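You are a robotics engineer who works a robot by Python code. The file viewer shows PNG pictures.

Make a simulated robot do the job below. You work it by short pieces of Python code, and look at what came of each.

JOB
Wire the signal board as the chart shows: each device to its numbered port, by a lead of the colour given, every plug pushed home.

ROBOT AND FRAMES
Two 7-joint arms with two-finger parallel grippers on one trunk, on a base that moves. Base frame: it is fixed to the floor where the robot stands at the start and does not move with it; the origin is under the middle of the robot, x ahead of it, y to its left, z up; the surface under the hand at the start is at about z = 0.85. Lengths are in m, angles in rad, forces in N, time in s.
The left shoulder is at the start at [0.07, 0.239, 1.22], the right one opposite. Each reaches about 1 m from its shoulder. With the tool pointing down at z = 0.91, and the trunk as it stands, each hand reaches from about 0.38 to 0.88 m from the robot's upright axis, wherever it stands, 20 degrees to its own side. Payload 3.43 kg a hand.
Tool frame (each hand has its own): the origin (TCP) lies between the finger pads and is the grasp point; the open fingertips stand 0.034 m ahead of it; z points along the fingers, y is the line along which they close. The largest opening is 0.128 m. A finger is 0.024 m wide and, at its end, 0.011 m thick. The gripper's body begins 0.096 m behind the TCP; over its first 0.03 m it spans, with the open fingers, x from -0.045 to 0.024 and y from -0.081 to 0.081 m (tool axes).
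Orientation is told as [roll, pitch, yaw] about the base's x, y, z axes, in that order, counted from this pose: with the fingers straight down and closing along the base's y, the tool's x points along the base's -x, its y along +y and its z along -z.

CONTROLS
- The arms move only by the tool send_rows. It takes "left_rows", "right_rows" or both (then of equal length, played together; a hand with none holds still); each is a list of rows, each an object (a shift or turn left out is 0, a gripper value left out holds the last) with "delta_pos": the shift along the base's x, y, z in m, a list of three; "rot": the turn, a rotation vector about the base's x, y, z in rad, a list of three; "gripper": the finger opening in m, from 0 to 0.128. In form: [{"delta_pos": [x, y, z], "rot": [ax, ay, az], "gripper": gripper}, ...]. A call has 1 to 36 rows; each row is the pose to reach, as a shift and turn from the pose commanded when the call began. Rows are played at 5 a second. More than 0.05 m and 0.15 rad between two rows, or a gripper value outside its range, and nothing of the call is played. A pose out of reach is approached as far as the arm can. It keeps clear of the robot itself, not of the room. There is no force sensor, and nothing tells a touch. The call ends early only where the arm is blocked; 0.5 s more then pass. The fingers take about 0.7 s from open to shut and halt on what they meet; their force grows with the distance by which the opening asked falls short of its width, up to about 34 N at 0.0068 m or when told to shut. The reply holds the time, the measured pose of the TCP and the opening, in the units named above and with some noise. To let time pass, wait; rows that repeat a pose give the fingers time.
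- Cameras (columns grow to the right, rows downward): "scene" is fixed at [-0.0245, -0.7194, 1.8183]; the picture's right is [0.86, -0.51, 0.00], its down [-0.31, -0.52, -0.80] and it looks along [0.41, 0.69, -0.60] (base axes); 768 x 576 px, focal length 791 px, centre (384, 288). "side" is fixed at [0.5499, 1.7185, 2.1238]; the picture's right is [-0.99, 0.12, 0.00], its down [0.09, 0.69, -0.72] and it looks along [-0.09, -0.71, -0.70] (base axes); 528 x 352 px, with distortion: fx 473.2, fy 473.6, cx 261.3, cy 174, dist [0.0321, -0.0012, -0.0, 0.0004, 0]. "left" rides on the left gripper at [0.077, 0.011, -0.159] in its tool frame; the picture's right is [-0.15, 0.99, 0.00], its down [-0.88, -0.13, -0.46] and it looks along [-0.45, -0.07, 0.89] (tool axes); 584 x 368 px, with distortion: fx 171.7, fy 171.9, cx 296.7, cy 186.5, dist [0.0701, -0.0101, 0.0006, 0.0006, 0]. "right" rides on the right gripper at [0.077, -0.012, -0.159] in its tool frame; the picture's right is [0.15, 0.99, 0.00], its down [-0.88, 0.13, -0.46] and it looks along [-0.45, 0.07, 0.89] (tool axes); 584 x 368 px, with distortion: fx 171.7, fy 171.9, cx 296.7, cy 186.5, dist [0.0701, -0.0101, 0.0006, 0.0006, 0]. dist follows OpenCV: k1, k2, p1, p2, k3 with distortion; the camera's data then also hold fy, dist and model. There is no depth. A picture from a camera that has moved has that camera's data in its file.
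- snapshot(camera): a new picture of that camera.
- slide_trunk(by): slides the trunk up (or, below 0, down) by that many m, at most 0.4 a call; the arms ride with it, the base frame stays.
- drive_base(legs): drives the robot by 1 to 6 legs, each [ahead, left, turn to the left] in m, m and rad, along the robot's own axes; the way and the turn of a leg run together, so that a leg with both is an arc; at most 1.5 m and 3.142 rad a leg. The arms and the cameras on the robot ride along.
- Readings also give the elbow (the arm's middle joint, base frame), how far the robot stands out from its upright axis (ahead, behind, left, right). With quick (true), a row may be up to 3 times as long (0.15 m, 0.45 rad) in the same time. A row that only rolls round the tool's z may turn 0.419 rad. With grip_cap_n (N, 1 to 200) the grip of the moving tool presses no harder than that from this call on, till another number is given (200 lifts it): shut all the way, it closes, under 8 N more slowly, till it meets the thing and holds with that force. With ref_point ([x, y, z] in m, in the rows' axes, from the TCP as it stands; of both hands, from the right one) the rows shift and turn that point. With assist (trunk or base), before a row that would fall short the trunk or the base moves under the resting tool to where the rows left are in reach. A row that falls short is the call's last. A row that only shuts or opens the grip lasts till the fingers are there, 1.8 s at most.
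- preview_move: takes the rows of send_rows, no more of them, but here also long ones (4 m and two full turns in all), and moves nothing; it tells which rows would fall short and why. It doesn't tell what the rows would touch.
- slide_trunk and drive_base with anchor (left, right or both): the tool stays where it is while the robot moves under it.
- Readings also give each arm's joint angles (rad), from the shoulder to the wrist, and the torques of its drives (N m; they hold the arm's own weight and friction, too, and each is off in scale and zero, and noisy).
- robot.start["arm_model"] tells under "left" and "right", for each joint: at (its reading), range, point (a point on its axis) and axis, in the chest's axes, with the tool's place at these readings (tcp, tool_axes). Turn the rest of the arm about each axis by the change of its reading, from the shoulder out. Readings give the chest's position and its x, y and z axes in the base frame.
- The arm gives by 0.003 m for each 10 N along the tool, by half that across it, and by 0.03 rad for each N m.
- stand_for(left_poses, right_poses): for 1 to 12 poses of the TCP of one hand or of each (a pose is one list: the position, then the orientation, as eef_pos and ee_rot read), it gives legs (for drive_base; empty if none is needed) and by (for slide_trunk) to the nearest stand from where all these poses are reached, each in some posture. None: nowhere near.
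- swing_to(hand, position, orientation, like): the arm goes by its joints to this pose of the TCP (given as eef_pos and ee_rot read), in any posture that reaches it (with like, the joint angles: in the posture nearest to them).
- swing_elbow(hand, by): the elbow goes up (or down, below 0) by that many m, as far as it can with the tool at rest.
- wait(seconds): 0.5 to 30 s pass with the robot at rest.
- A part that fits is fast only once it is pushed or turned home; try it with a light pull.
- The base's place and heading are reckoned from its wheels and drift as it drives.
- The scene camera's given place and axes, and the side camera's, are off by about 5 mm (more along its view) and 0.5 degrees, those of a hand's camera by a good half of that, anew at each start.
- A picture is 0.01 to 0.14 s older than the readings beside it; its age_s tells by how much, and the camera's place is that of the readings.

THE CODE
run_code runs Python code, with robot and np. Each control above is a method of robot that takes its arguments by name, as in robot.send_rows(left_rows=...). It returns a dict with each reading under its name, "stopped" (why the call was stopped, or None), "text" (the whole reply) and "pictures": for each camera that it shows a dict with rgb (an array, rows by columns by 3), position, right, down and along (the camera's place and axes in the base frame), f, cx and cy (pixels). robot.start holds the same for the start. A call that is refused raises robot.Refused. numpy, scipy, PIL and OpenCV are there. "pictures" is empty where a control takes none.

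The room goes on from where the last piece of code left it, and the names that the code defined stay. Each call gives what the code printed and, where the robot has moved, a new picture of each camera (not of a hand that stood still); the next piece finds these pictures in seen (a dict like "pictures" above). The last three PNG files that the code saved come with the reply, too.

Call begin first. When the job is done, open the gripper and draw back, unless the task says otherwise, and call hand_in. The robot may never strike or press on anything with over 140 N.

Request:
begin()

```text
The code runs in /workdir/runs/start0.
clock: 0.0
left_eef_pos: [0.454, 0.5493, 1.1423]
left_ee_rot: [-0.001, -0.001, 0.001]
left_width: 0.128
left_joint angles: [-0.12, 1.963, 0.201, 1.861, 1.962, -1.522, 0.346]
left_joint torques: [11.46, 20.52, 9.32, 0.08, -0.19, 0.21, 0.44]
left_elbow: [0.1233, 0.6305, 1.3852]
right_eef_pos: [0.64, 0.0837, 1.1178]
right_ee_rot: [-0.002, 0.002, 0.0]
right_width: 0.1278
right_joint angles: [1.531, -0.035, -1.082, 1.236, 1.351, -2.014, 1.21]
right_joint torques: [23.95, -1.85, 9.33, 3.66, 0.27, 0.16, 0.17]
right_elbow: [0.4962, -0.1949, 1.2189]
trunk travel left (down, up): [-0.7, 0.24]
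robot x, y, heading: [-0.0002, -0.0013, -0.002]
stands out: [0.692, 0.299, 0.717, 0.304]
chest position: [0.0053, 0.0017, 1.2189]
chest axes: [[1.0, 0.0, -0.0037], [0.0, 1.0, -0.0024], [0.0037, 0.0024, 1.0]]
at 0 s; pictures: scene, right, left, side
```

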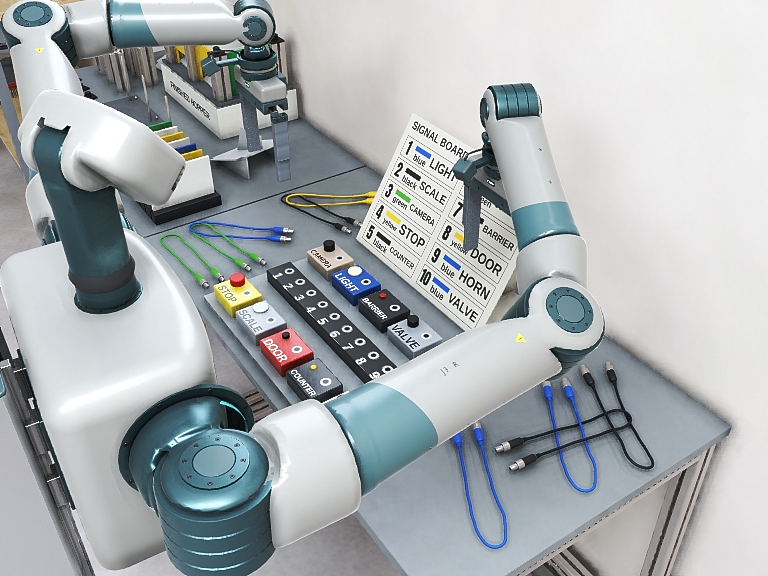

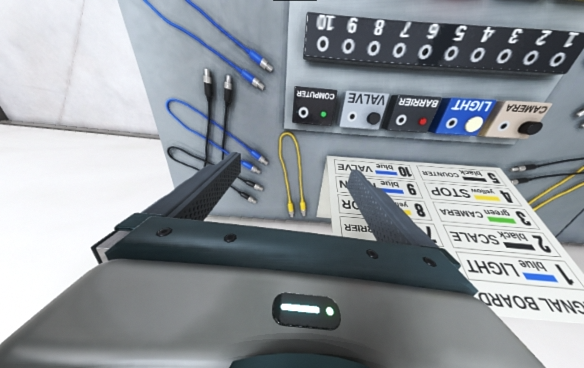

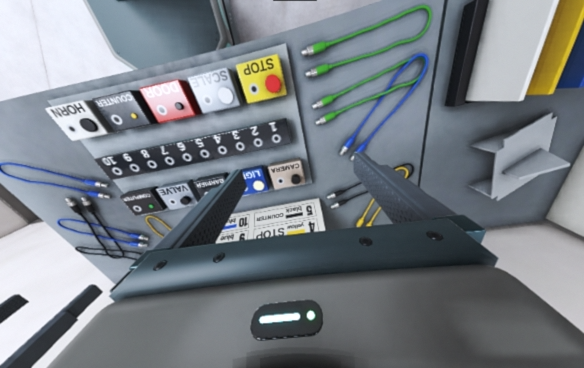

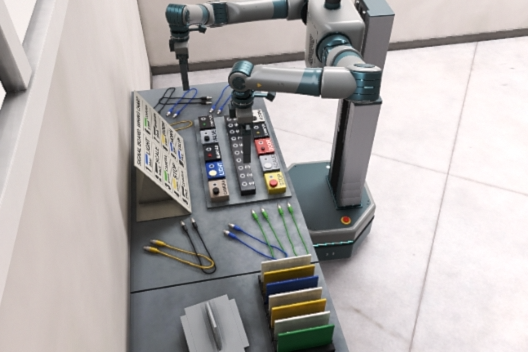

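```python
import cv2, json
from PIL import Image
print(robot.start.keys())
for k,v in robot.start.items():
    if k not in ('pictures','text'): print(k, v)
for c,p in robot.start['pictures'].items():
    print(c, {k:(v if k!='rgb' else v.shape) for k,v in p.items()})
def save(img,name,s=1,box=None):
    if box is not None:
        img=img[box[1]:box[3],box[0]:box[2]]
    im=cv2.resize(img,None,fx=s,fy=s,interpolation=cv2.INTER_CUBIC)
    Image.fromarray(im).save(name)
P=robot.start['pictures']
save(P['scene']['rgb'],'a.png',3,(130,100,560,420))
save(P['right']['rgb'][::-1,::-1].copy(),'b.png',2.5)
save(P['left']['rgb'][::-1,::-1].copy(),'c.png',2.5)
```

```text
dict_keys(['stopped', 'text', 'clock', 'left_eef_pos', 'left_ee_rot', 'left_width', 'left_joint angles', 'left_joint torques', 'left_elbow', 'right_eef_pos', 'right_ee_rot', 'right_width', 'right_joint angles', 'right_joint torques', 'right_elbow', 'trunk travel left (down, up)', 'robot x, y, heading', 'stands out', 'chest position', 'chest axes', 'pictures', 'arm_model'])
stopped None
clock 0.0
left_eef_pos [0.454, 0.5493, 1.1423]
left_ee_rot [-0.001, -0.001, 0.001]
left_width 0.128
left_joint angles [-0.12, 1.963, 0.201, 1.861, 1.962, -1.522, 0.346]
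left_joint torques [11.46, 20.52, 9.32, 0.08, -0.19, 0.21, 0.44]
left_elbow [0.1233, 0.6305, 1.3852]
right_eef_pos [0.64, 0.0837, 1.1178]
right_ee_rot [-0.002, 0.002, 0.0]
right_width 0.1278
right_joint angles [1.531, -0.035, -1.082, 1.236, 1.351, -2.014, 1.21]
right_joint torques [23.95, -1.85, 9.33, 3.66, 0.27, 0.16, 0.17]
right_elbow [0.4962, -0.1949, 1.2189]
trunk travel left (down, up) [-0.7, 0.24]
robot x, y, heading [-0.0002, -0.0013, -0.002]
stands out [0.692, 0.299, 0.717, 0.304]
chest position [0.0053, 0.0017, 1.2189]
chest axes [[1.0, 0.0, -0.0037], [0.0, 1.0, -0.0024], [0.0037, 0.0024, 1.0]]
arm_model {'left': {'at': [-0.1199, 1.96437, 0.20106, 1.86087, 1.96245, -1.5228, 0.34558], 'range': [[-1.15192, 2.96706], [-0.40143, 2.56563], [-2.56563, 2.56563], [0.03491, 2.51327], [-2.86234, 2.86234], [-2.00713, 2.00713], [-3.00197, 3.00197]], 'point': [[0.0655, 0.1604, 0.001], [0.0655, 0.2365, 0.0012], [0.0712, 0.3551, 0.0504], [0.117, 0.6293, 0.1675], [0.229, 0.6211, 0.1755], [0.4442, 0.5439, 0.1657], [0.4446, 0.5441, 0.1107]], 'axis': [[0.0, -1.0, -0.0024], [0.9933, 0.0003, -0.1159], [-0.0444, -0.9226, -0.3831], [0.0934, 0.3779, -0.9211], [-0.9404, 0.3374, 0.0431], [-0.3379, -0.9411, -0.006], [-0.0067, -0.004, 1.0]], 'slides': [False, False, False, False, False, False, False], 'tcp': [0.4458, 0.5448, -0.0703], 'tool_axes': [[-1.0, -0.0007, -0.0067], [-0.0008, 1.0, 0.004], [0.0067, 0.004, -1.0]]}, 'right': {'at': [1.52996, -0.03526, -1.08141, 1.23482, 1.35176, -2.01446, 1.20986], 'range': [[-1.15192, 2.96706], [-0.40143, 2.56563], [-2.56563, 2.56563], [0.03491, 2.51327], [-2.86234, 2.86234], [-2.00713, 2.00713], [-3.00197, 3.00197]], 'point': [[0.0655, -0.1662, 0.0002], [0.0655, -0.2423, 0.0], [0.1938, -0.2378, -0.0047], [0.4929, -0.1984, -0.0004], [0.5579, -0.116,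 0.0402], [0.6303, 0.0771, 0.1396], [0.6306, 0.0773, 0.0846]], 'axis': [[0.0, -1.0, -0.0024], [-0.0371, 0.0024, -0.9993], [0.9987, 0.0354, -0.037], [0.0494, -0.4719, 0.8803], [0.3163, 0.8434, 0.4344], [0.9355, -0.3534, 0.0049], [0.0067, 0.0036, -1.0]], 'slides': [False, False, False, False, False, False, False], 'tcp': [0.6318, 0.0779, -0.0964], 'tool_axes': [[-1.0, 0.0002, -0.0067], [0.0002, 1.0, 0.0036], [0.0067, 0.0036, -1.0]]}}
scene {'position': array([-0.0245, -0.7194,  1.8183]), 'right': array([ 0.8613, -0.5082,  0.    ]), 'down': array([-0.3066, -0.5196, -0.7975]), 'along': array([ 0.4052,  0.6868, -0.6034]), 'f': 791.3, 'cx': 384.0, 'cy': 288.0, 'age_s': 0.11, 'rgb': (576, 768, 3)}
right {'position': array([0.564 , 0.0706, 1.2754]), 'right': array([-1.460e-01,  9.893e-01, -6.000e-04]), 'down': array([0.8811, 0.1302, 0.4547]), 'along': array([ 0.4499,  0.0658, -0.8906]), 'f': 171.7, 'cx': 296.7, 'cy': 186.5, 'fy': 171.9, 'dist': array([ 0.0701, -0.0101,  0.0006,  0.0006,  0.    ]), 'model': 'radial', 'age_s': 0.12, 'rgb': (368, 584, 3)}
left {'position': array([0.3773, 0.562 , 1.3009]), 'right': array([ 0.1463,  0.9892, -0.0011]), 'down': array([ 0.8817, -0.1299,  0.4537]), 'along': array([ 0.4486, -0.0673, -0.8912]), 'f': 171.7, 'cx': 296.7, 'cy': 186.5, 'fy': 171.9, 'dist': array([ 0.0701, -0.0101,  0.0006,  0.0006,  0.    ]), 'model': 'radial', 'age_s': 0.128, 'rgb': (368, 584, 3)}
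side {'position': array([0.5499, 1.7185, 2.1238]), 'right': array([-0.9922,  0.1245,  0.    ]), 'down': array([ 0.0866,  0.69  , -0.7187]), 'along': array([-0.0895, -0.7131, -0.6954]), 'f': 473.2, 'cx': 261.3, 'cy': 174.0, 'fy': 473.6, 'dist': array([ 0.0321, -0.0012, -0.    ,  0.0004,  0.    ]), 'model': 'radial', 'age_s': 0.116, 'rgb': (352, 528, 3)}
at 0 s; pictures: a.png, b.png, c.png
```

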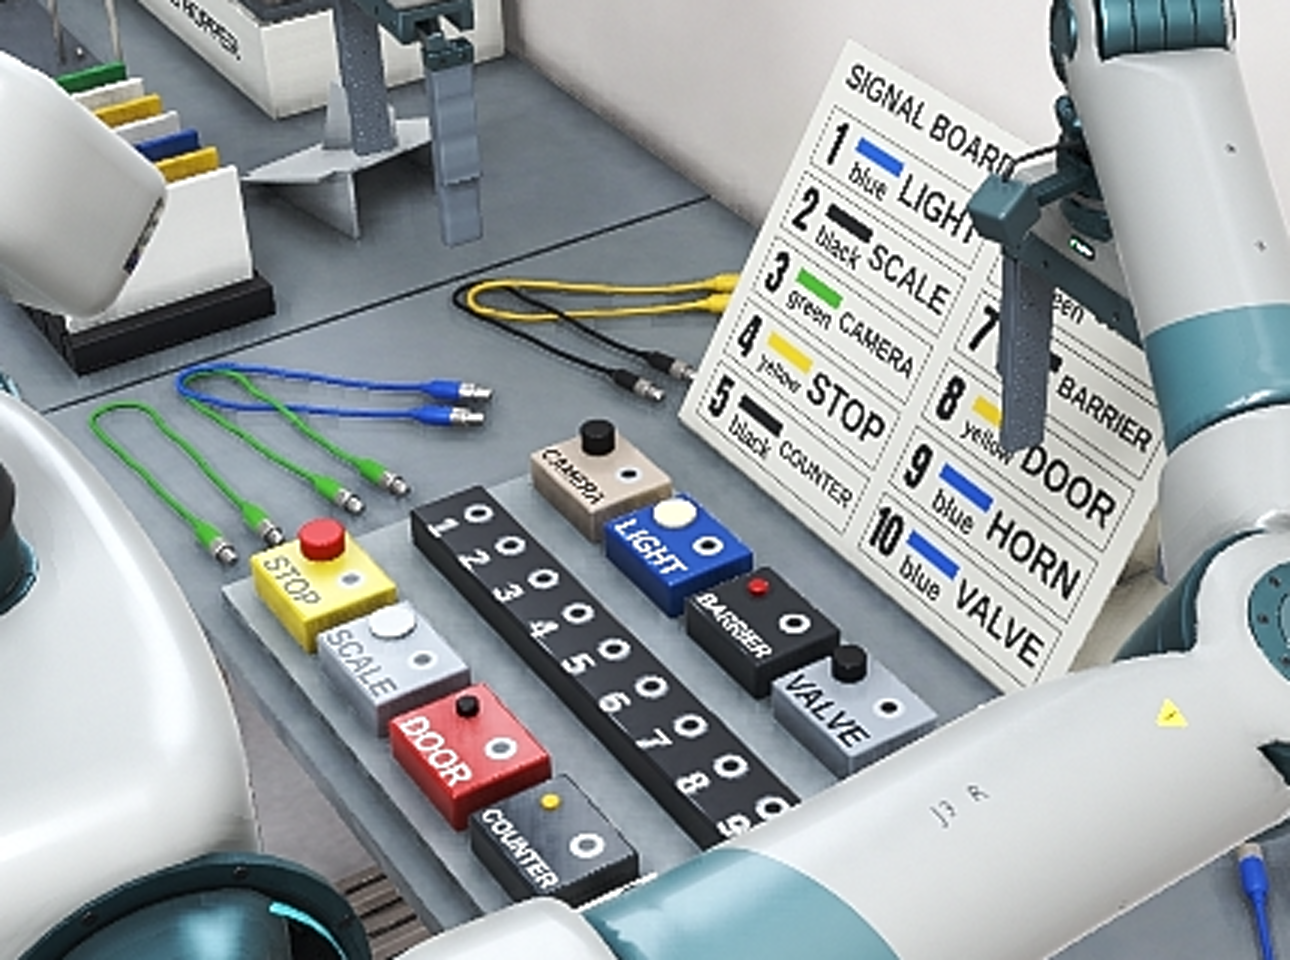

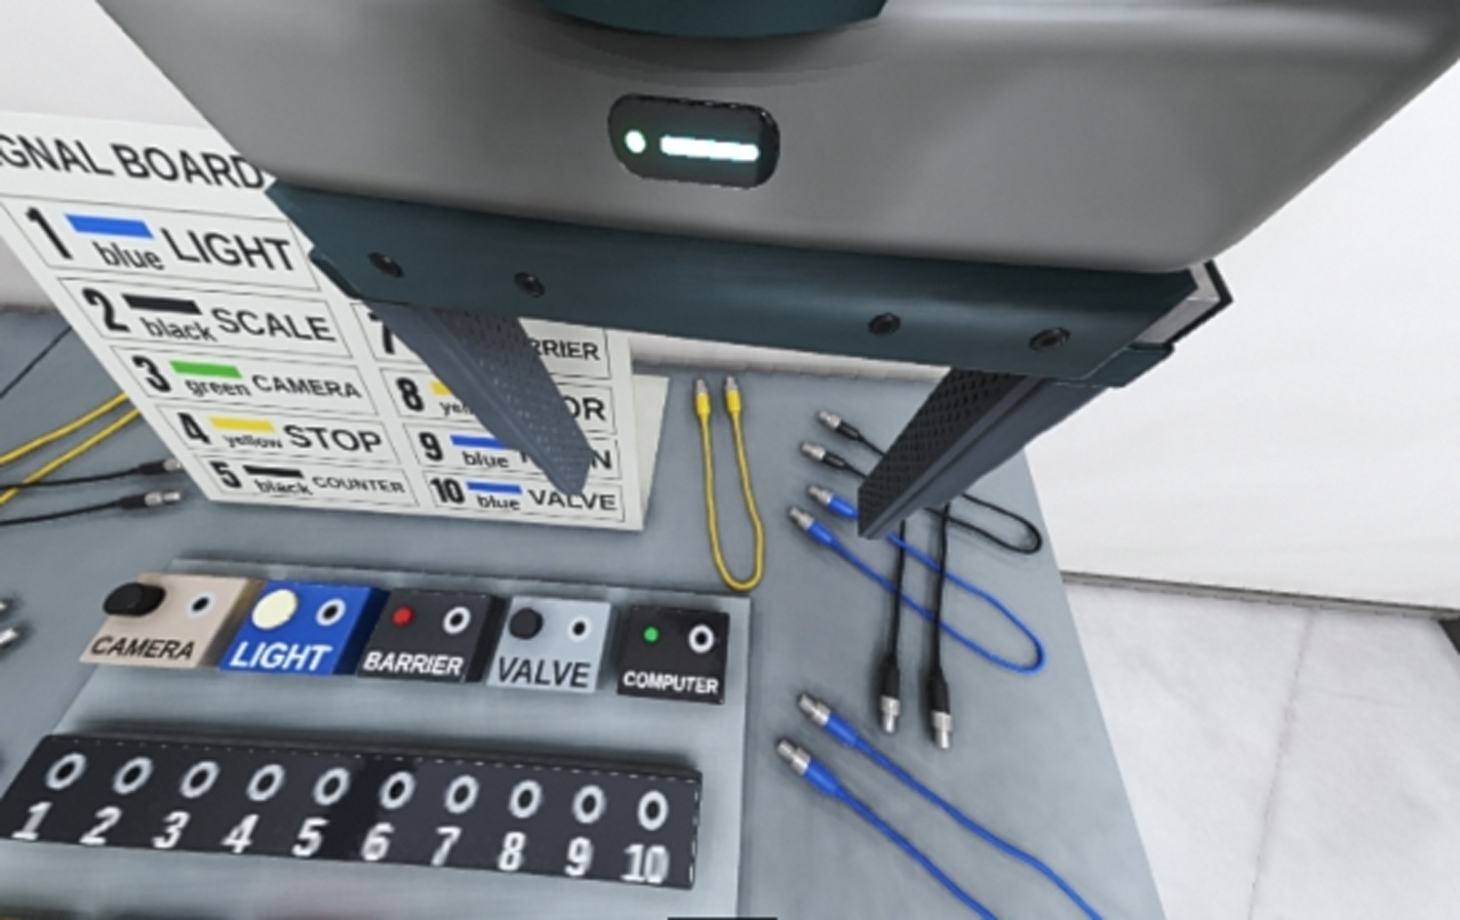

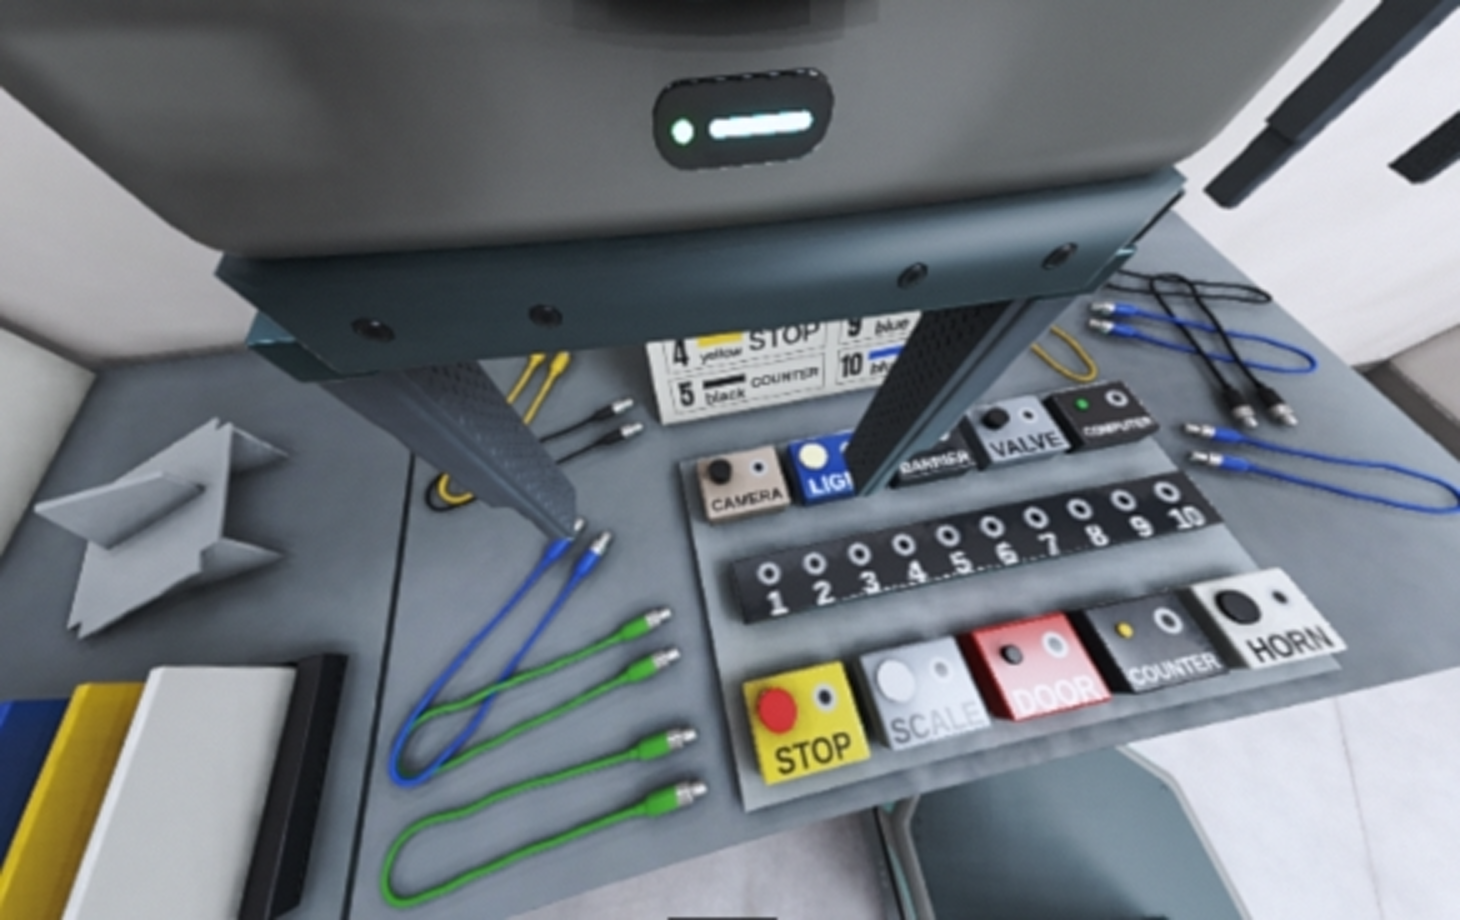

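```python
import time
from scipy.spatial.transform import Rotation as Rot
from scipy.optimize import least_squares
np.set_printoptions(precision=4,suppress=True,linewidth=150)
def Kd(p):
    K=np.array([[p['f'],0,p['cx']],[0,p.get('fy',p['f']),p['cy']],[0,0,1.]])
    return K,np.array(p.get('dist',np.zeros(5)),float)
def Rc(p):
    M=np.stack([p['right'],p['down'],p['along']],1).astype(float)
    U,_,Vt=np.linalg.svd(M); return U@Vt
def ray(p,uv):
    K,d=Kd(p)
    xy=cv2.undistortPointsIter(np.array(uv,float).reshape(-1,1,2),K,d,None,None,(3,50,1e-9)).reshape(-1,2)
    v=np.c_[xy,np.ones(len(xy))]@Rc(p).T
    v/=np.linalg.norm(v,axis=1,keepdims=True)
    return v if np.ndim(uv)>1 else v[0]
def proj(p,X):
    K,d=Kd(p); X=np.array(X,float); one=X.ndim==1
    Xc=(X.reshape(-1,3)-p['position'])@Rc(p)
    x=Xc[:,0]/Xc[:,2]; y=Xc[:,1]/Xc[:,2]; r2=x*x+y*y
    k=1+d[0]*r2+d[1]*r2**2+d[4]*r2**3
    xd=x*k+2*d[2]*x*y+d[3]*(r2+2*x*x); yd=y*k+d[2]*(r2+2*y*y)+2*d[3]*x*y
    uv=np.c_[K[0,0]*xd+K[0,2],K[1,1]*yd+K[1,2]]
    return uv[0] if one else uv
def onz(p,uv,z):
    v=ray(p,uv); o=np.array(p['position'])
    if v.ndim==1: return o+v*(z-o[2])/v[2]
    return o+v*((z-o[2])/v[:,2])[:,None]
def tri(obs):
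    A=np.zeros((3,3));b=np.zeros(3)
    for p,uv in obs:
        v=ray(p,uv);M=np.eye(3)-np.outer(v,v);A+=M;b+=M@p['position']
    X=np.linalg.solve(A,b)
    return X,[np.round(proj(p,X)-uv,1) for p,uv in obs]
sc=lambda x,y:(130+(x+.5)/3-.5,100+(y+.5)/3-.5)
fl=lambda x,y:(583-((x+.5)/2.5-.5),367-((y+.5)/2.5-.5))
print('p1',tri([(P['scene'],sc(478,512)),(P['right'],fl(66,770)),(P['left'],fl(769,573))]))
print('p8',tri([(P['scene'],sc(730,765)),(P['right'],fl(525,799)),(P['left'],fl(1079,508))]))
print('p10',tri([(P['right'],fl(652,809)),(P['left'],fl(1168,491))]))
print('cam',tri([(P['scene'],sc(629,473)),(P['right'],fl(201,604)),(P['left'],fl(758,466))]))
print('valve',tri([(P['scene'],sc(888,707)),(P['right'],fl(579,628)),(P['left'],fl(1029,414))]))
print('stop',tri([(P['scene'],sc(351,579)),(P['left'],fl(824,696))]))
print('counter',tri([(P['scene'],sc(587,845)),(P['left'],fl(1168,620))]))
print('green tip',tri([(P['scene'],sc(230,560)),(P['left'],fl(704,790))]))
print('chart corner',tri([(P['scene'],sc(680,415)),(P['left'],fl(662,423)),(P['right'],fl(210,500))]))
def ortho(p,z,x0,x1,y0,y1,res=0.001):
    xs=np.arange(x1,x0,-res); ys=np.arange(y1,y0,-res)
    X,Y=np.meshgrid(xs,ys,indexing='ij')
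    pts=np.c_[X.ravel(),Y.ravel(),np.full(X.size,z)]
    uv=proj(p,pts); Xc=(pts-p['position'])@Rc(p)
    bad=(Xc[:,2]<=0)|((Xc[:,0]**2+Xc[:,1]**2)>5.5*Xc[:,2]**2)
    uv[bad]=-10
    uv=uv.reshape(X.shape+(2,)).astype(np.float32)
    return cv2.remap(p['rgb'],uv[...,0],uv[...,1],cv2.INTER_CUBIC)
def grid(im,x0,x1,y0,y1,res=0.001,step=0.1):
    im=im.copy()
    for x in np.arange(np.ceil(x0/step)*step,x1,step):
        r=int(round((x1-x)/res)); cv2.line(im,(0,r),(12,r),(255,0,0),1); cv2.putText(im,'%.2f'%x,(14,r+4),0,0.4,(255,0,0),1)
        for y in np.arange(np.ceil(y0/step)*step,y1,step):
            c=int(round((y1-y)/res)); cv2.drawMarker(im,(c,r),(255,0,0),0,5,1)
    for y in np.arange(np.ceil(y0/step)*step,y1,step):
        c=int(round((y1-y)/res)); cv2.line(im,(c,0),(c,12),(255,0,0),1); cv2.putText(im,'%.2f'%y,(c-15,24),0,0.4,(255,0,0),1)
    return im
B=(0.2,1.0,-0.45,0.95)
Image.fromarray(grid(ortho(P['scene'],0.85,*B),*B)).save('a.png')
Image.fromarray(grid(ortho(P['side'],0.85,*B),*B)).save('b.png')
Image.fromarray(grid(ortho(P['left'],0.85,*B),*B)).save('c.png')
```

```text
p1 (array([0.4584, 0.4971, 0.8864]), [array([-5.4, -0.7]), array([-5.7,  2.7]), array([-0.8,  2.9])])
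p8 (array([0.4774, 0.1871, 0.888 ]), [array([-5.2,  0. ]), array([-3.2,  2.9]), array([-0.1,  1.9])])
p10 (array([0.4786, 0.1024, 0.8896]), [array([-0.1, -0.7]), array([0.4, 0.3])])
cam (array([0.5681, 0.4864, 0.885 ]), [array([-5. , -0.4]), array([-4.9,  2.3]), array([-0.7,  1.7])])
valve (array([0.5857, 0.1834, 0.8876]), [array([-4.7,  0.3]), array([-2.7,  1.7]), array([0.1, 1.4])])
stop (array([0.3579, 0.4721, 0.882 ]), [array([-4.7,  0.6]), array([-0.2,  5. ])])
counter (array([0.376 , 0.1674, 0.8861]), [array([-4. ,  1.5]), array([0.7, 3.6])])
green tip (array([0.3084, 0.5793, 0.8491]), [array([-5.6, -0.3]), array([-1.4,  6.9])])
chart corner (array([0.6603, 0.5856, 0.8455]), [array([-5.3, -0.5]), array([-0.7,  1.3]), array([-4.7,  1.9])])
at 0 s; pictures: a.png, b.png, c.png
```

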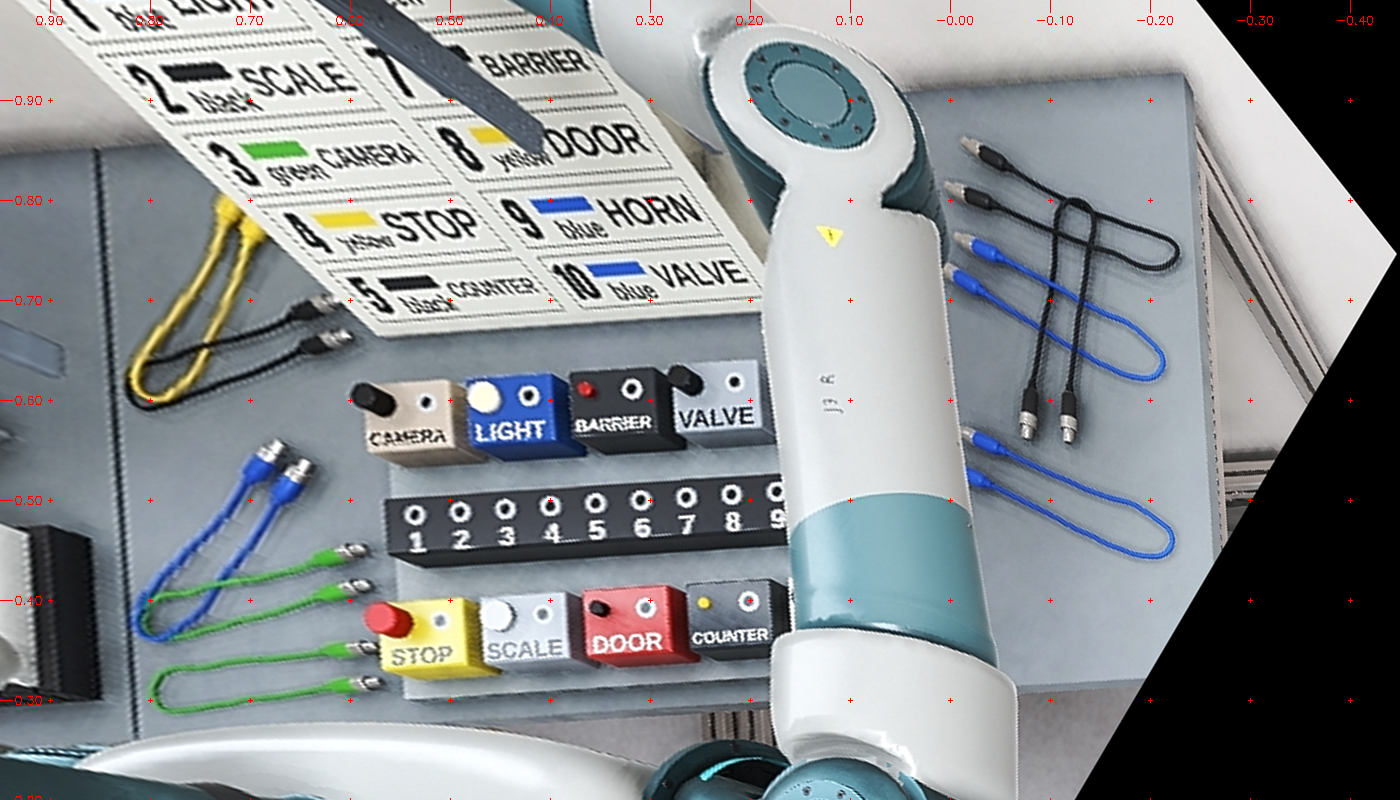

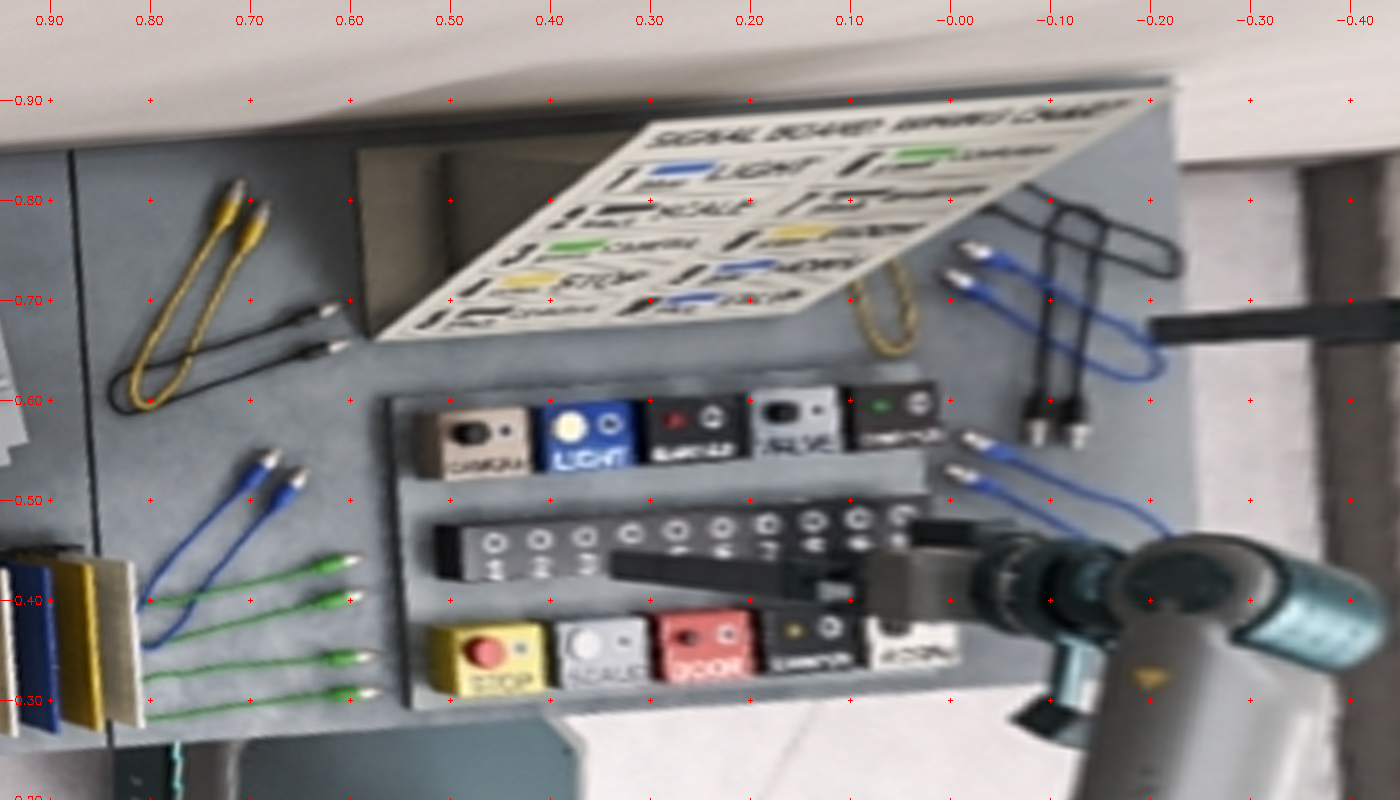

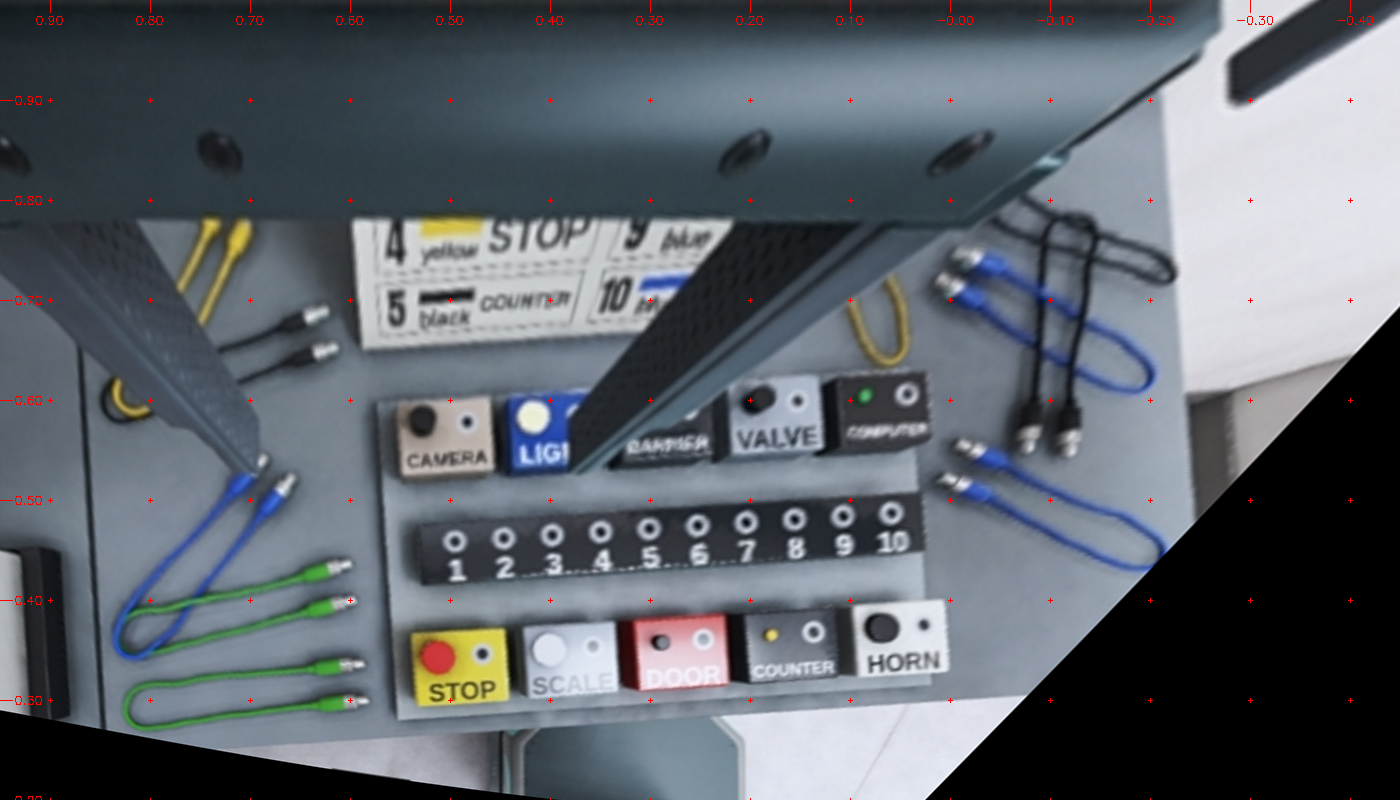

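```python
R0=np.diag([-1.,1,-1])
def rpy2R(r): return Rot.from_euler('xyz',r).as_matrix()@R0
def R2rpy(R): return Rot.from_matrix(R@R0.T).as_euler('xyz')
def rv(v): return Rot.from_rotvec(v).as_matrix()
def lg(R): return Rot.from_matrix(R).as_rotvec()
r=robot.snapshot(camera='left')
print(r.keys()); print(r['text'])
for i in range(6):
    r=robot.snapshot(camera='left')
    p=r['pictures']['left']
    print(r.get('clock'),r.get('left_eef_pos'),r.get('left_ee_rot'),p['position'],p['along'],r.get('left_joint angles'))
for i in range(4):
    r=robot.wait(seconds=0.5)
    print(r.get('clock'),r.get('left_eef_pos'),r.get('left_ee_rot'),r.get('left_joint torques'),r['chest position'],r['robot x, y, heading'])
AM=robot.start['arm_model']
def fk(hand,q,frames=False):
    m=AM[hand]; R=np.eye(3); t=np.zeros(3); pts=[];axs=[]
    for i in range(7):
        a=np.array(m['axis'][i]);a=a/np.linalg.norm(a);p=np.array(m['point'][i])
        pts.append(R@p+t);axs.append(R@a)
        Ri=rv(a*(q[i]-m['at'][i])); t=t+R@(p-Ri@p); R=R@Ri
    pos=R@np.array(m['tcp'])+t; Rt=R@np.array(m['tool_axes']).T
    return (pos,Rt,np.array(pts),np.array(axs)) if frames else (pos,Rt)
for h in ('left','right'):
    pos,Rt,pts,axs=fk(h,np.zeros(7),True); print(h,pos,Rt,pts,axs,sep='\n')
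```

```text
dict_keys(['stopped', 'text', 'taken', 'pictures'])
taken
None None None [0.3773 0.562  1.3009] [ 0.4486 -0.0673 -0.8912] None
None None None [0.3773 0.562  1.3009] [ 0.4486 -0.0673 -0.8912] None
None None None [0.3773 0.562  1.3009] [ 0.4486 -0.0673 -0.8912] None
None None None [0.3773 0.562  1.3009] [ 0.4486 -0.0673 -0.8912] None
None None None [0.3773 0.562  1.3009] [ 0.4486 -0.0673 -0.8912] None
None None None [0.3773 0.562  1.3009] [ 0.4486 -0.0673 -0.8912] None
0.5 [0.4535, 0.5493, 1.1419] [-0.003, 0.001, 0.001] [11.99, 19.8, 9.85, 0.32, -0.2, 0.12, 0.42] [0.0053, 0.0017, 1.2189] [-0.0002, -0.0013, -0.002]
1.0 [0.4535, 0.5492, 1.142] [-0.003, 0.001, 0.001] [11.63, 20.29, 9.88, 0.04, -0.19, 0.25, 0.47] [0.0053, 0.0017, 1.2189] [-0.0002, -0.0013, -0.002]
1.5 [0.4535, 0.5492, 1.1419] [-0.003, 0.001, 0.001] [11.4, 20.58, 9.84, -0.27, -0.2, 0.26, 0.37] [0.0053, 0.0017, 1.2189] [-0.0002, -0.0013, -0.002]
2.0 [0.4535, 0.5492, 1.1419] [-0.003, 0.001, 0.001] [11.68, 20.52, 9.7, -0.3, -0.16, 0.15, 0.4] [0.0053, 0.0017, 1.2189] [-0.0002, -0.0013, -0.002]
left
[ 0.0693  0.2387 -0.9998]
[[-1.      0.0001  0.0038]
 [ 0.0002  1.      0.0023]
 [-0.0038  0.0023 -1.    ]]
[[ 0.0655  0.1604  0.001 ]
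 [ 0.0655  0.2365  0.0012]
 [ 0.066   0.2368 -0.1273]
 [ 0.0997  0.2374 -0.4271]
 [ 0.0675  0.2377 -0.5349]
 [ 0.0684  0.2382 -0.7638]
 [ 0.0687  0.2383 -0.8188]]
[[ 0.     -1.     -0.0024]
 [ 1.      0.      0.0037]
 [-0.0037 -0.0024  1.    ]
 [-0.     -1.     -0.0023]
 [-0.0037 -0.0023  1.    ]
 [-0.0001 -1.     -0.0023]
 [-0.0038 -0.0023  1.    ]]
right
[ 0.0692 -0.2399 -1.001 ]
[[-1.     -0.      0.0038]
 [-0.0001  1.      0.0024]
 [-0.0038  0.0024 -1.    ]]
[[ 0.0655 -0.1662  0.0002]
 [ 0.0655 -0.2423  0.    ]
 [ 0.066  -0.242  -0.1284]
 [ 0.0998 -0.2412 -0.4283]
 [ 0.0675 -0.241  -0.5361]
 [ 0.0683 -0.2405 -0.765 ]
 [ 0.0685 -0.2403 -0.82  ]]
[[ 0.     -1.     -0.0024]
 [-1.      0.     -0.0037]
 [ 0.0037  0.0025 -1.    ]
 [ 0.     -1.     -0.0025]
 [ 0.0038  0.0025 -1.    ]
 [ 0.     -1.     -0.0025]
 [ 0.0038  0.0024 -1.    ]]
at 2 s; pictures: scene, side
```

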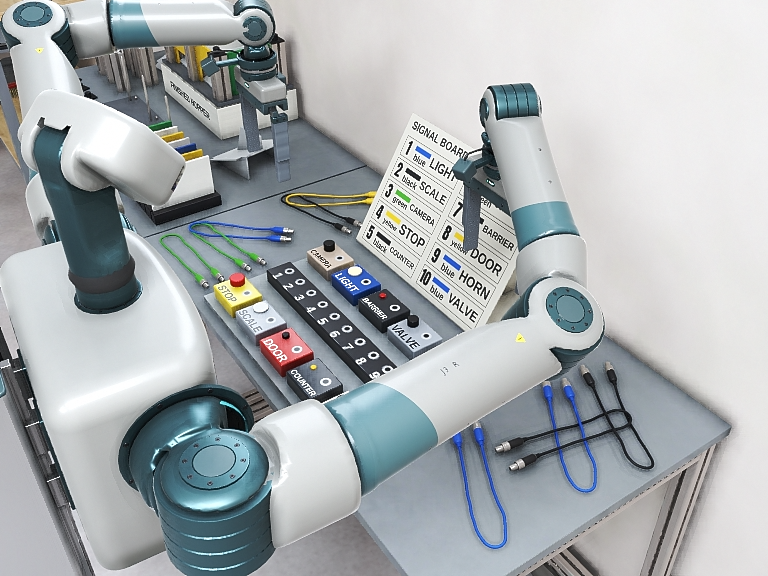

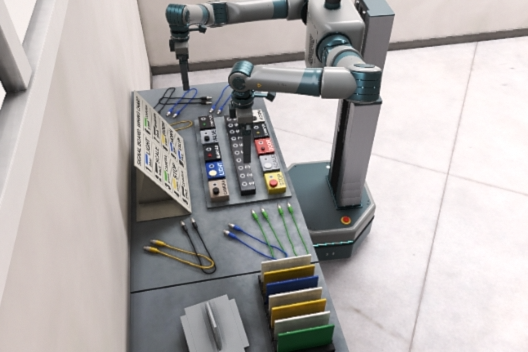

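```python
LIM={h:np.array(AM[h]['range']) for h in AM}
def rodr(a,t):
    c,s=np.cos(t),np.sin(t);x,y,z=a
    return np.array([[c+x*x*(1-c),x*y*(1-c)-z*s,x*z*(1-c)+y*s],[y*x*(1-c)+z*s,c+y*y*(1-c),y*z*(1-c)-x*s],[z*x*(1-c)-y*s,z*y*(1-c)+x*s,c+z*z*(1-c)]])
_M={h:dict(a=[np.array(a)/np.linalg.norm(a) for a in AM[h]['axis']],p=[np.array(p) for p in AM[h]['point']],at=np.array(AM[h]['at']),tcp=np.array(AM[h]['tcp']),T=Rot.from_matrix(np.array(AM[h]['tool_axes']).T).as_matrix()) for h in AM}
def fk(hand,q):
    m=_M[hand]; R=np.eye(3); t=np.zeros(3); pts=np.zeros((7,3));axs=np.zeros((7,3))
    for i in range(7):
        a=m['a'][i];p=m['p'][i]
        pts[i]=R@p+t;axs[i]=R@a
        Ri=rodr(a,q[i]-m['at'][i]); t=t+R@(p-Ri@p); R=R@Ri
    return R@m['tcp']+t,R@m['T'],pts,axs
def lgf(R):
    return cv2.Rodrigues(R)[0].ravel()
def jac(pos,pts,axs): return np.r_[np.cross(axs,pos-pts).T,axs.T]
def ik(hand,pos,R,chest,q0,it=60,null=0.1):
    C,CR=chest; pos=CR.T@(pos-C); R=CR.T@R
    q=np.array(q0,float); lo,hi=LIM[hand].T
    for k in range(it):
        p,Rt,pts,axs=fk(hand,q); e=np.r_[pos-p,0.3*lgf(R@Rt.T)]
        J=jac(p,pts,axs);J[3:]*=0.3
        Jp=J.T@np.linalg.inv(J@J.T+1e-4*np.eye(6))
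        dq=Jp@e
        if k<it-8 and null:
            g=np.exp(-(q-lo)/0.25)-np.exp(-(hi-q)/0.25)
            dq+=(np.eye(7)-Jp@J)@g*null*3
        m=np.abs(dq).max()
        if m>0.4:dq*=0.4/m
        q=np.clip(q+dq,lo+0.01,hi-0.01)
        if not null and np.linalg.norm(e)<1e-4: break
    p,Rt,pts,axs=fk(hand,q); e=np.r_[pos-p,0.3*lgf(R@Rt.T)]
    return q,np.linalg.norm(e),np.minimum(q-lo,hi-q).min(),pts@CR.T+C
rng=np.random.default_rng(0)
def iks(hand,pos,R,chest,n=8):
    out=[]
    lo,hi=LIM[hand].T
    for i in range(n):
        q0=rng.uniform([-0.3,0,-1.5,0.5,-2.5,-1.5,-2.5],[1.8,1.8,1.5,2.2,2.5,1.5,2.5])
        q,e,m,pts=ik(hand,pos,R,chest,q0,it=40)
        if e<1e-3 and pts[3][2]>1.0 and not any(np.abs(q-o[0]).max()<0.5 for o in out): out.append((q,m,pts))
    return sorted(out,key=lambda o:-o[1])
def Rpick(az,th,up=1):
    d=np.array([np.cos(az),np.sin(az),0]);z=np.cos(th)*d-np.sin(th)*np.array([0,0,1.]);x=up*(np.sin(th)*d+np.cos(th)*np.array([0,0,1.]))
    return np.c_[x,np.cross(z,x),z]
def Rins(az,a,up=1):
    h=np.array([np.cos(az),np.sin(az),0]);z=np.sin(a)*h-np.cos(a)*np.array([0,0,1.]);x=up*(-np.cos(a)*h-np.sin(a)*np.array([0,0,1.]))
    return np.c_[x,np.cross(z,x),z]
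D=np.pi/180
tests=[('left','greenA',(0.30,0.63),-88),('left','greenB',(0.42,0.63),-75),('left','blueL',(0.52,0.69),-37),('left','blackL',(0.66,0.65),-72),('left','yellowL',(0.78,0.72),-22),
('right','yellowR',(0.82,0.07),0),('right','blackR1',(0.82,-0.04),63),('right','blueR1',(0.73,-0.03),63),('right','blackR2',(0.59,-0.1),175),('right','blueR2',(0.53,-0.04),65)]
t0=time.time()
for bx,by,bz in [(-0.05,0.3,1.25)]:
    ch=(np.array([bx,by,bz]),np.eye(3))
    for h,n,xy,az in tests:
        s=iks(h,np.r_[xy,0.885],Rpick(az*D,42*D),ch)
        print(h,n,[(round(o[1],2),o[0].round(1).tolist()) for o in s[:2]])
    for h in ('left','right'):
      for xy in [(0.36,0.47),(0.47,0.3),(0.59,0.08),(0.38,0.07)]:
        for az in ([0,-45,-90] if h=='left' else [0,45,90]):
            s=iks(h,np.r_[xy,0.93],Rins(az*D,42*D),ch,5)
            print(h,xy,az,[(round(o[1],2),o[0].round(1).tolist()) for o in s[:2]])
print(time.time()-t0)
```

```text
left greenA [(np.float64(0.4), [0.1, 1.5, -0.7, 2.1, -1.0, 0.8, -1.5]), (np.float64(0.4), [-0.4, 1.0, 0.2, 2.1, -1.3, 1.3, -1.2])]
left greenB [(np.float64(0.54), [1.4, 1.4, -2.0, 1.9, -0.8, 0.6, -1.4]), (np.float64(0.05), [-1.1, 2.0, 0.2, 1.9, 0.1, 0.4, -2.2])]
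left blueL [(np.float64(0.58), [0.2, 1.2, -0.4, 1.9, -1.8, 0.7, -0.2]), (np.float64(0.26), [1.7, -0.0, 2.3, 1.9, -1.0, -1.6, 0.4])]
left blackL [(np.float64(0.68), [0.8, 0.7, -0.6, 1.1, -1.4, 1.3, -1.3])]
left yellowL [(np.float64(0.32), [1.4, -0.1, 1.9, 1.1, -0.7, -1.2, 1.3]), (np.float64(0.27), [1.6, 0.8, -2.3, 1.1, -0.4, 0.2, -0.9])]
right yellowR [(np.float64(0.25), [1.1, 0.5, -1.3, 1.2, -2.6, 0.9, 1.0])]
right blackR1 []
right blueR1 [(np.float64(0.87), [1.1, 0.7, -1.1, 1.0, 2.0, -1.0, 1.9]), (np.float64(0.65), [0.8, 0.5, -0.4, 1.0, -1.7, 1.4, -1.2])]
right blackR2 []
right blueR2 [(np.float64(0.78), [0.8, 1.2, -1.1, 1.7, -1.2, 0.7, -1.0]), (np.float64(0.78), [0.3, 1.0, -0.4, 1.7, -1.5, 1.1, -0.9])]
left (0.36, 0.47) 0 []
left (0.36, 0.47) -45 []
left (0.36, 0.47) -90 [(np.float64(0.22), [0.4, 1.0, -0.6, 2.3, -1.6, 1.2, 2.5]), (np.float64(0.22), [0.8, 1.1, -1.1, 2.3, 1.6, -1.0, -0.6])]
left (0.47, 0.3) 0 [(np.float64(0.29), [1.5, 0.2, -1.9, 2.2, 0.6, -1.7, 2.1]), (np.float64(0.29), [1.6, 0.2, -2.1, 2.2, -2.5, 1.6, -0.9])]
left (0.47, 0.3) -45 []
left (0.47, 0.3) -90 [(np.float64(0.54), [1.1, 0.7, -1.4, 2.0, 1.5, -0.9, -0.4]), (np.float64(0.54), [1.5, 0.6, -1.9, 2.0, 1.6, -0.6, -0.4])]
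left (0.59, 0.08) 0 [(np.float64(0.18), [1.1, -0.2, -1.4, 1.4, 0.3, -1.7, 1.4]), (np.float64(0.16), [1.5, -0.2, -1.9, 1.4, -2.4, 1.4, -1.3])]
left (0.59, 0.08) -45 [(np.float64(0.45), [1.3, 0.0, -1.7, 1.6, -2.4, 1.0, -2.2]), (np.float64(0.4), [1.0, -0.0, -1.2, 1.6, 0.6, -1.2, 0.6])]
left (0.59, 0.08) -90 [(np.float64(0.41), [1.1, 0.0, -1.1, 1.2, -1.8, 1.1, 2.6]), (np.float64(0.38), [1.0, -0.0, -1.0, 1.2, 1.2, -1.2, -0.6])]
left (0.38, 0.07) 0 [(np.float64(0.02), [1.4, -0.4, -1.9, 1.8, 0.8, -1.8, 2.2])]
left (0.38, 0.07) -45 [(np.float64(0.27), [1.4, -0.1, -1.9, 2.1, -2.6, 1.3, -1.6])]
left (0.38, 0.07) -90 [(np.float64(0.52), [1.0, 0.1, -1.3, 1.9, 1.0, -1.2, 0.1]), (np.float64(0.43), [1.5, 0.1, -1.9, 1.9, -2.1, 0.6, -2.6])]
right (0.36, 0.47) 0 []
right (0.36, 0.47) 45 [(np.float64(0.2), [1.3, 0.0, -1.8, 2.2, -2.7, 1.4, -1.6])]
right (0.36, 0.47) 90 [(np.float64(0.44), [1.2, 0.3, -1.6, 2.1, 1.0, -0.9, 0.3])]
right (0.47, 0.3) 0 [(np.float64(0.3), [1.5, 0.2, -1.9, 2.2, 0.6, -1.7, 2.1]), (np.float64(0.3), [1.6, 0.2, -2.1, 2.2, -2.5, 1.6, -0.9])]
right (0.47, 0.3) 45 [(np.float64(0.25), [1.4, 0.6, -1.8, 2.3, 0.5, -1.0, 1.2])]
right (0.47, 0.3) 90 [(np.float64(0.55), [0.9, 0.6, -1.1, 2.0, 1.4, -1.2, -0.4]), (np.float64(0.25), [1.0, 0.6, -1.2, 2.0, -1.8, 1.1, 2.8])]
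right (0.59, 0.08) 0 [(np.float64(0.4), [1.0, 0.8, -1.3, 2.1, 0.5, -1.4, 1.3])]
right (0.59, 0.08) 45 [(np.float64(0.58), [0.6, 0.8, -0.6, 1.9, 1.1, -1.2, -0.0]), (np.float64(0.01), [1.9, -0.4, 2.4, 1.9, -1.0, -1.3, -2.5])]
right (0.59, 0.08) 90 [(np.float64(0.87), [1.1, 0.9, -1.3, 1.5, -1.2, 1.1, 2.0]), (np.float64(0.66), [1.5, 0.8, -1.9, 1.5, -0.8, 0.9, 1.8])]
right (0.38, 0.07) 0 []
right (0.38, 0.07) 45 []
right (0.38, 0.07) 90 [(np.float64(0.33), [1.6, 1.2, -2.1, 2.2, -1.2, 0.6, 2.2]), (np.float64(0.15), [1.9, -0.3, 2.4, 2.2, 1.6, 1.5, -0.2])]
4.424994230270386
at 2 s; pictures: none, as the robot has not moved
```

```python
S={'r':r}
def upd(r):
    if 'left_eef_pos' in r: S['r']=r
    if r.get('stopped'): print('STOPPED:',r['stopped'])
    return r
def pose(h):
    r=S['r']; return np.array(r[h+'_eef_pos']),rpy2R(r[h+'_ee_rot'])
def chest():
    r=S['r']; return np.array(r['chest position']),Rot.from_matrix(np.array(r['chest axes']).T).as_matrix()
def qnow(h): return np.array(S['r'][h+'_joint angles'])
r=upd(robot.drive_base(legs=[[-0.13,0,0],[0,0.3,0]]))
print(r['text'])
```

```text
clock: 5.5
left_eef_pos: [0.3291, 0.8435, 1.1421]
left_ee_rot: [-0.004, 0.001, -0.006]
left_width: 0.128
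left_joint angles: [-0.12, 1.963, 0.201, 1.859, 1.963, -1.524, 0.344]
left_joint torques: [11.39, 20.64, 10.71, 0.22, -0.11, 0.29, 0.48]
left_elbow: [-0.0035, 0.9266, 1.387]
right_eef_pos: [0.5114, 0.3759, 1.1173]
right_ee_rot: [-0.004, 0.002, -0.005]
right_width: 0.1278
right_joint angles: [1.531, -0.037, -1.082, 1.232, 1.351, -2.016, 1.21]
right_joint torques: [23.8, -0.46, 9.61, 3.61, 0.21, 0.07, 0.19]
right_elbow: [0.3686, 0.0952, 1.218]
trunk travel left (down, up): [-0.7, 0.24]
robot x, y, heading: [-0.1302, 0.2945, -0.009]
stands out: [0.692, 0.299, 0.718, 0.303]
chest position: [-0.1246, 0.2996, 1.2185]
chest axes: [[1.0, -0.0062, -0.0037], [0.0062, 1.0, -0.0033], [0.0037, 0.0033, 1.0]]
at 6 s; pictures: scene, right, left, side
```

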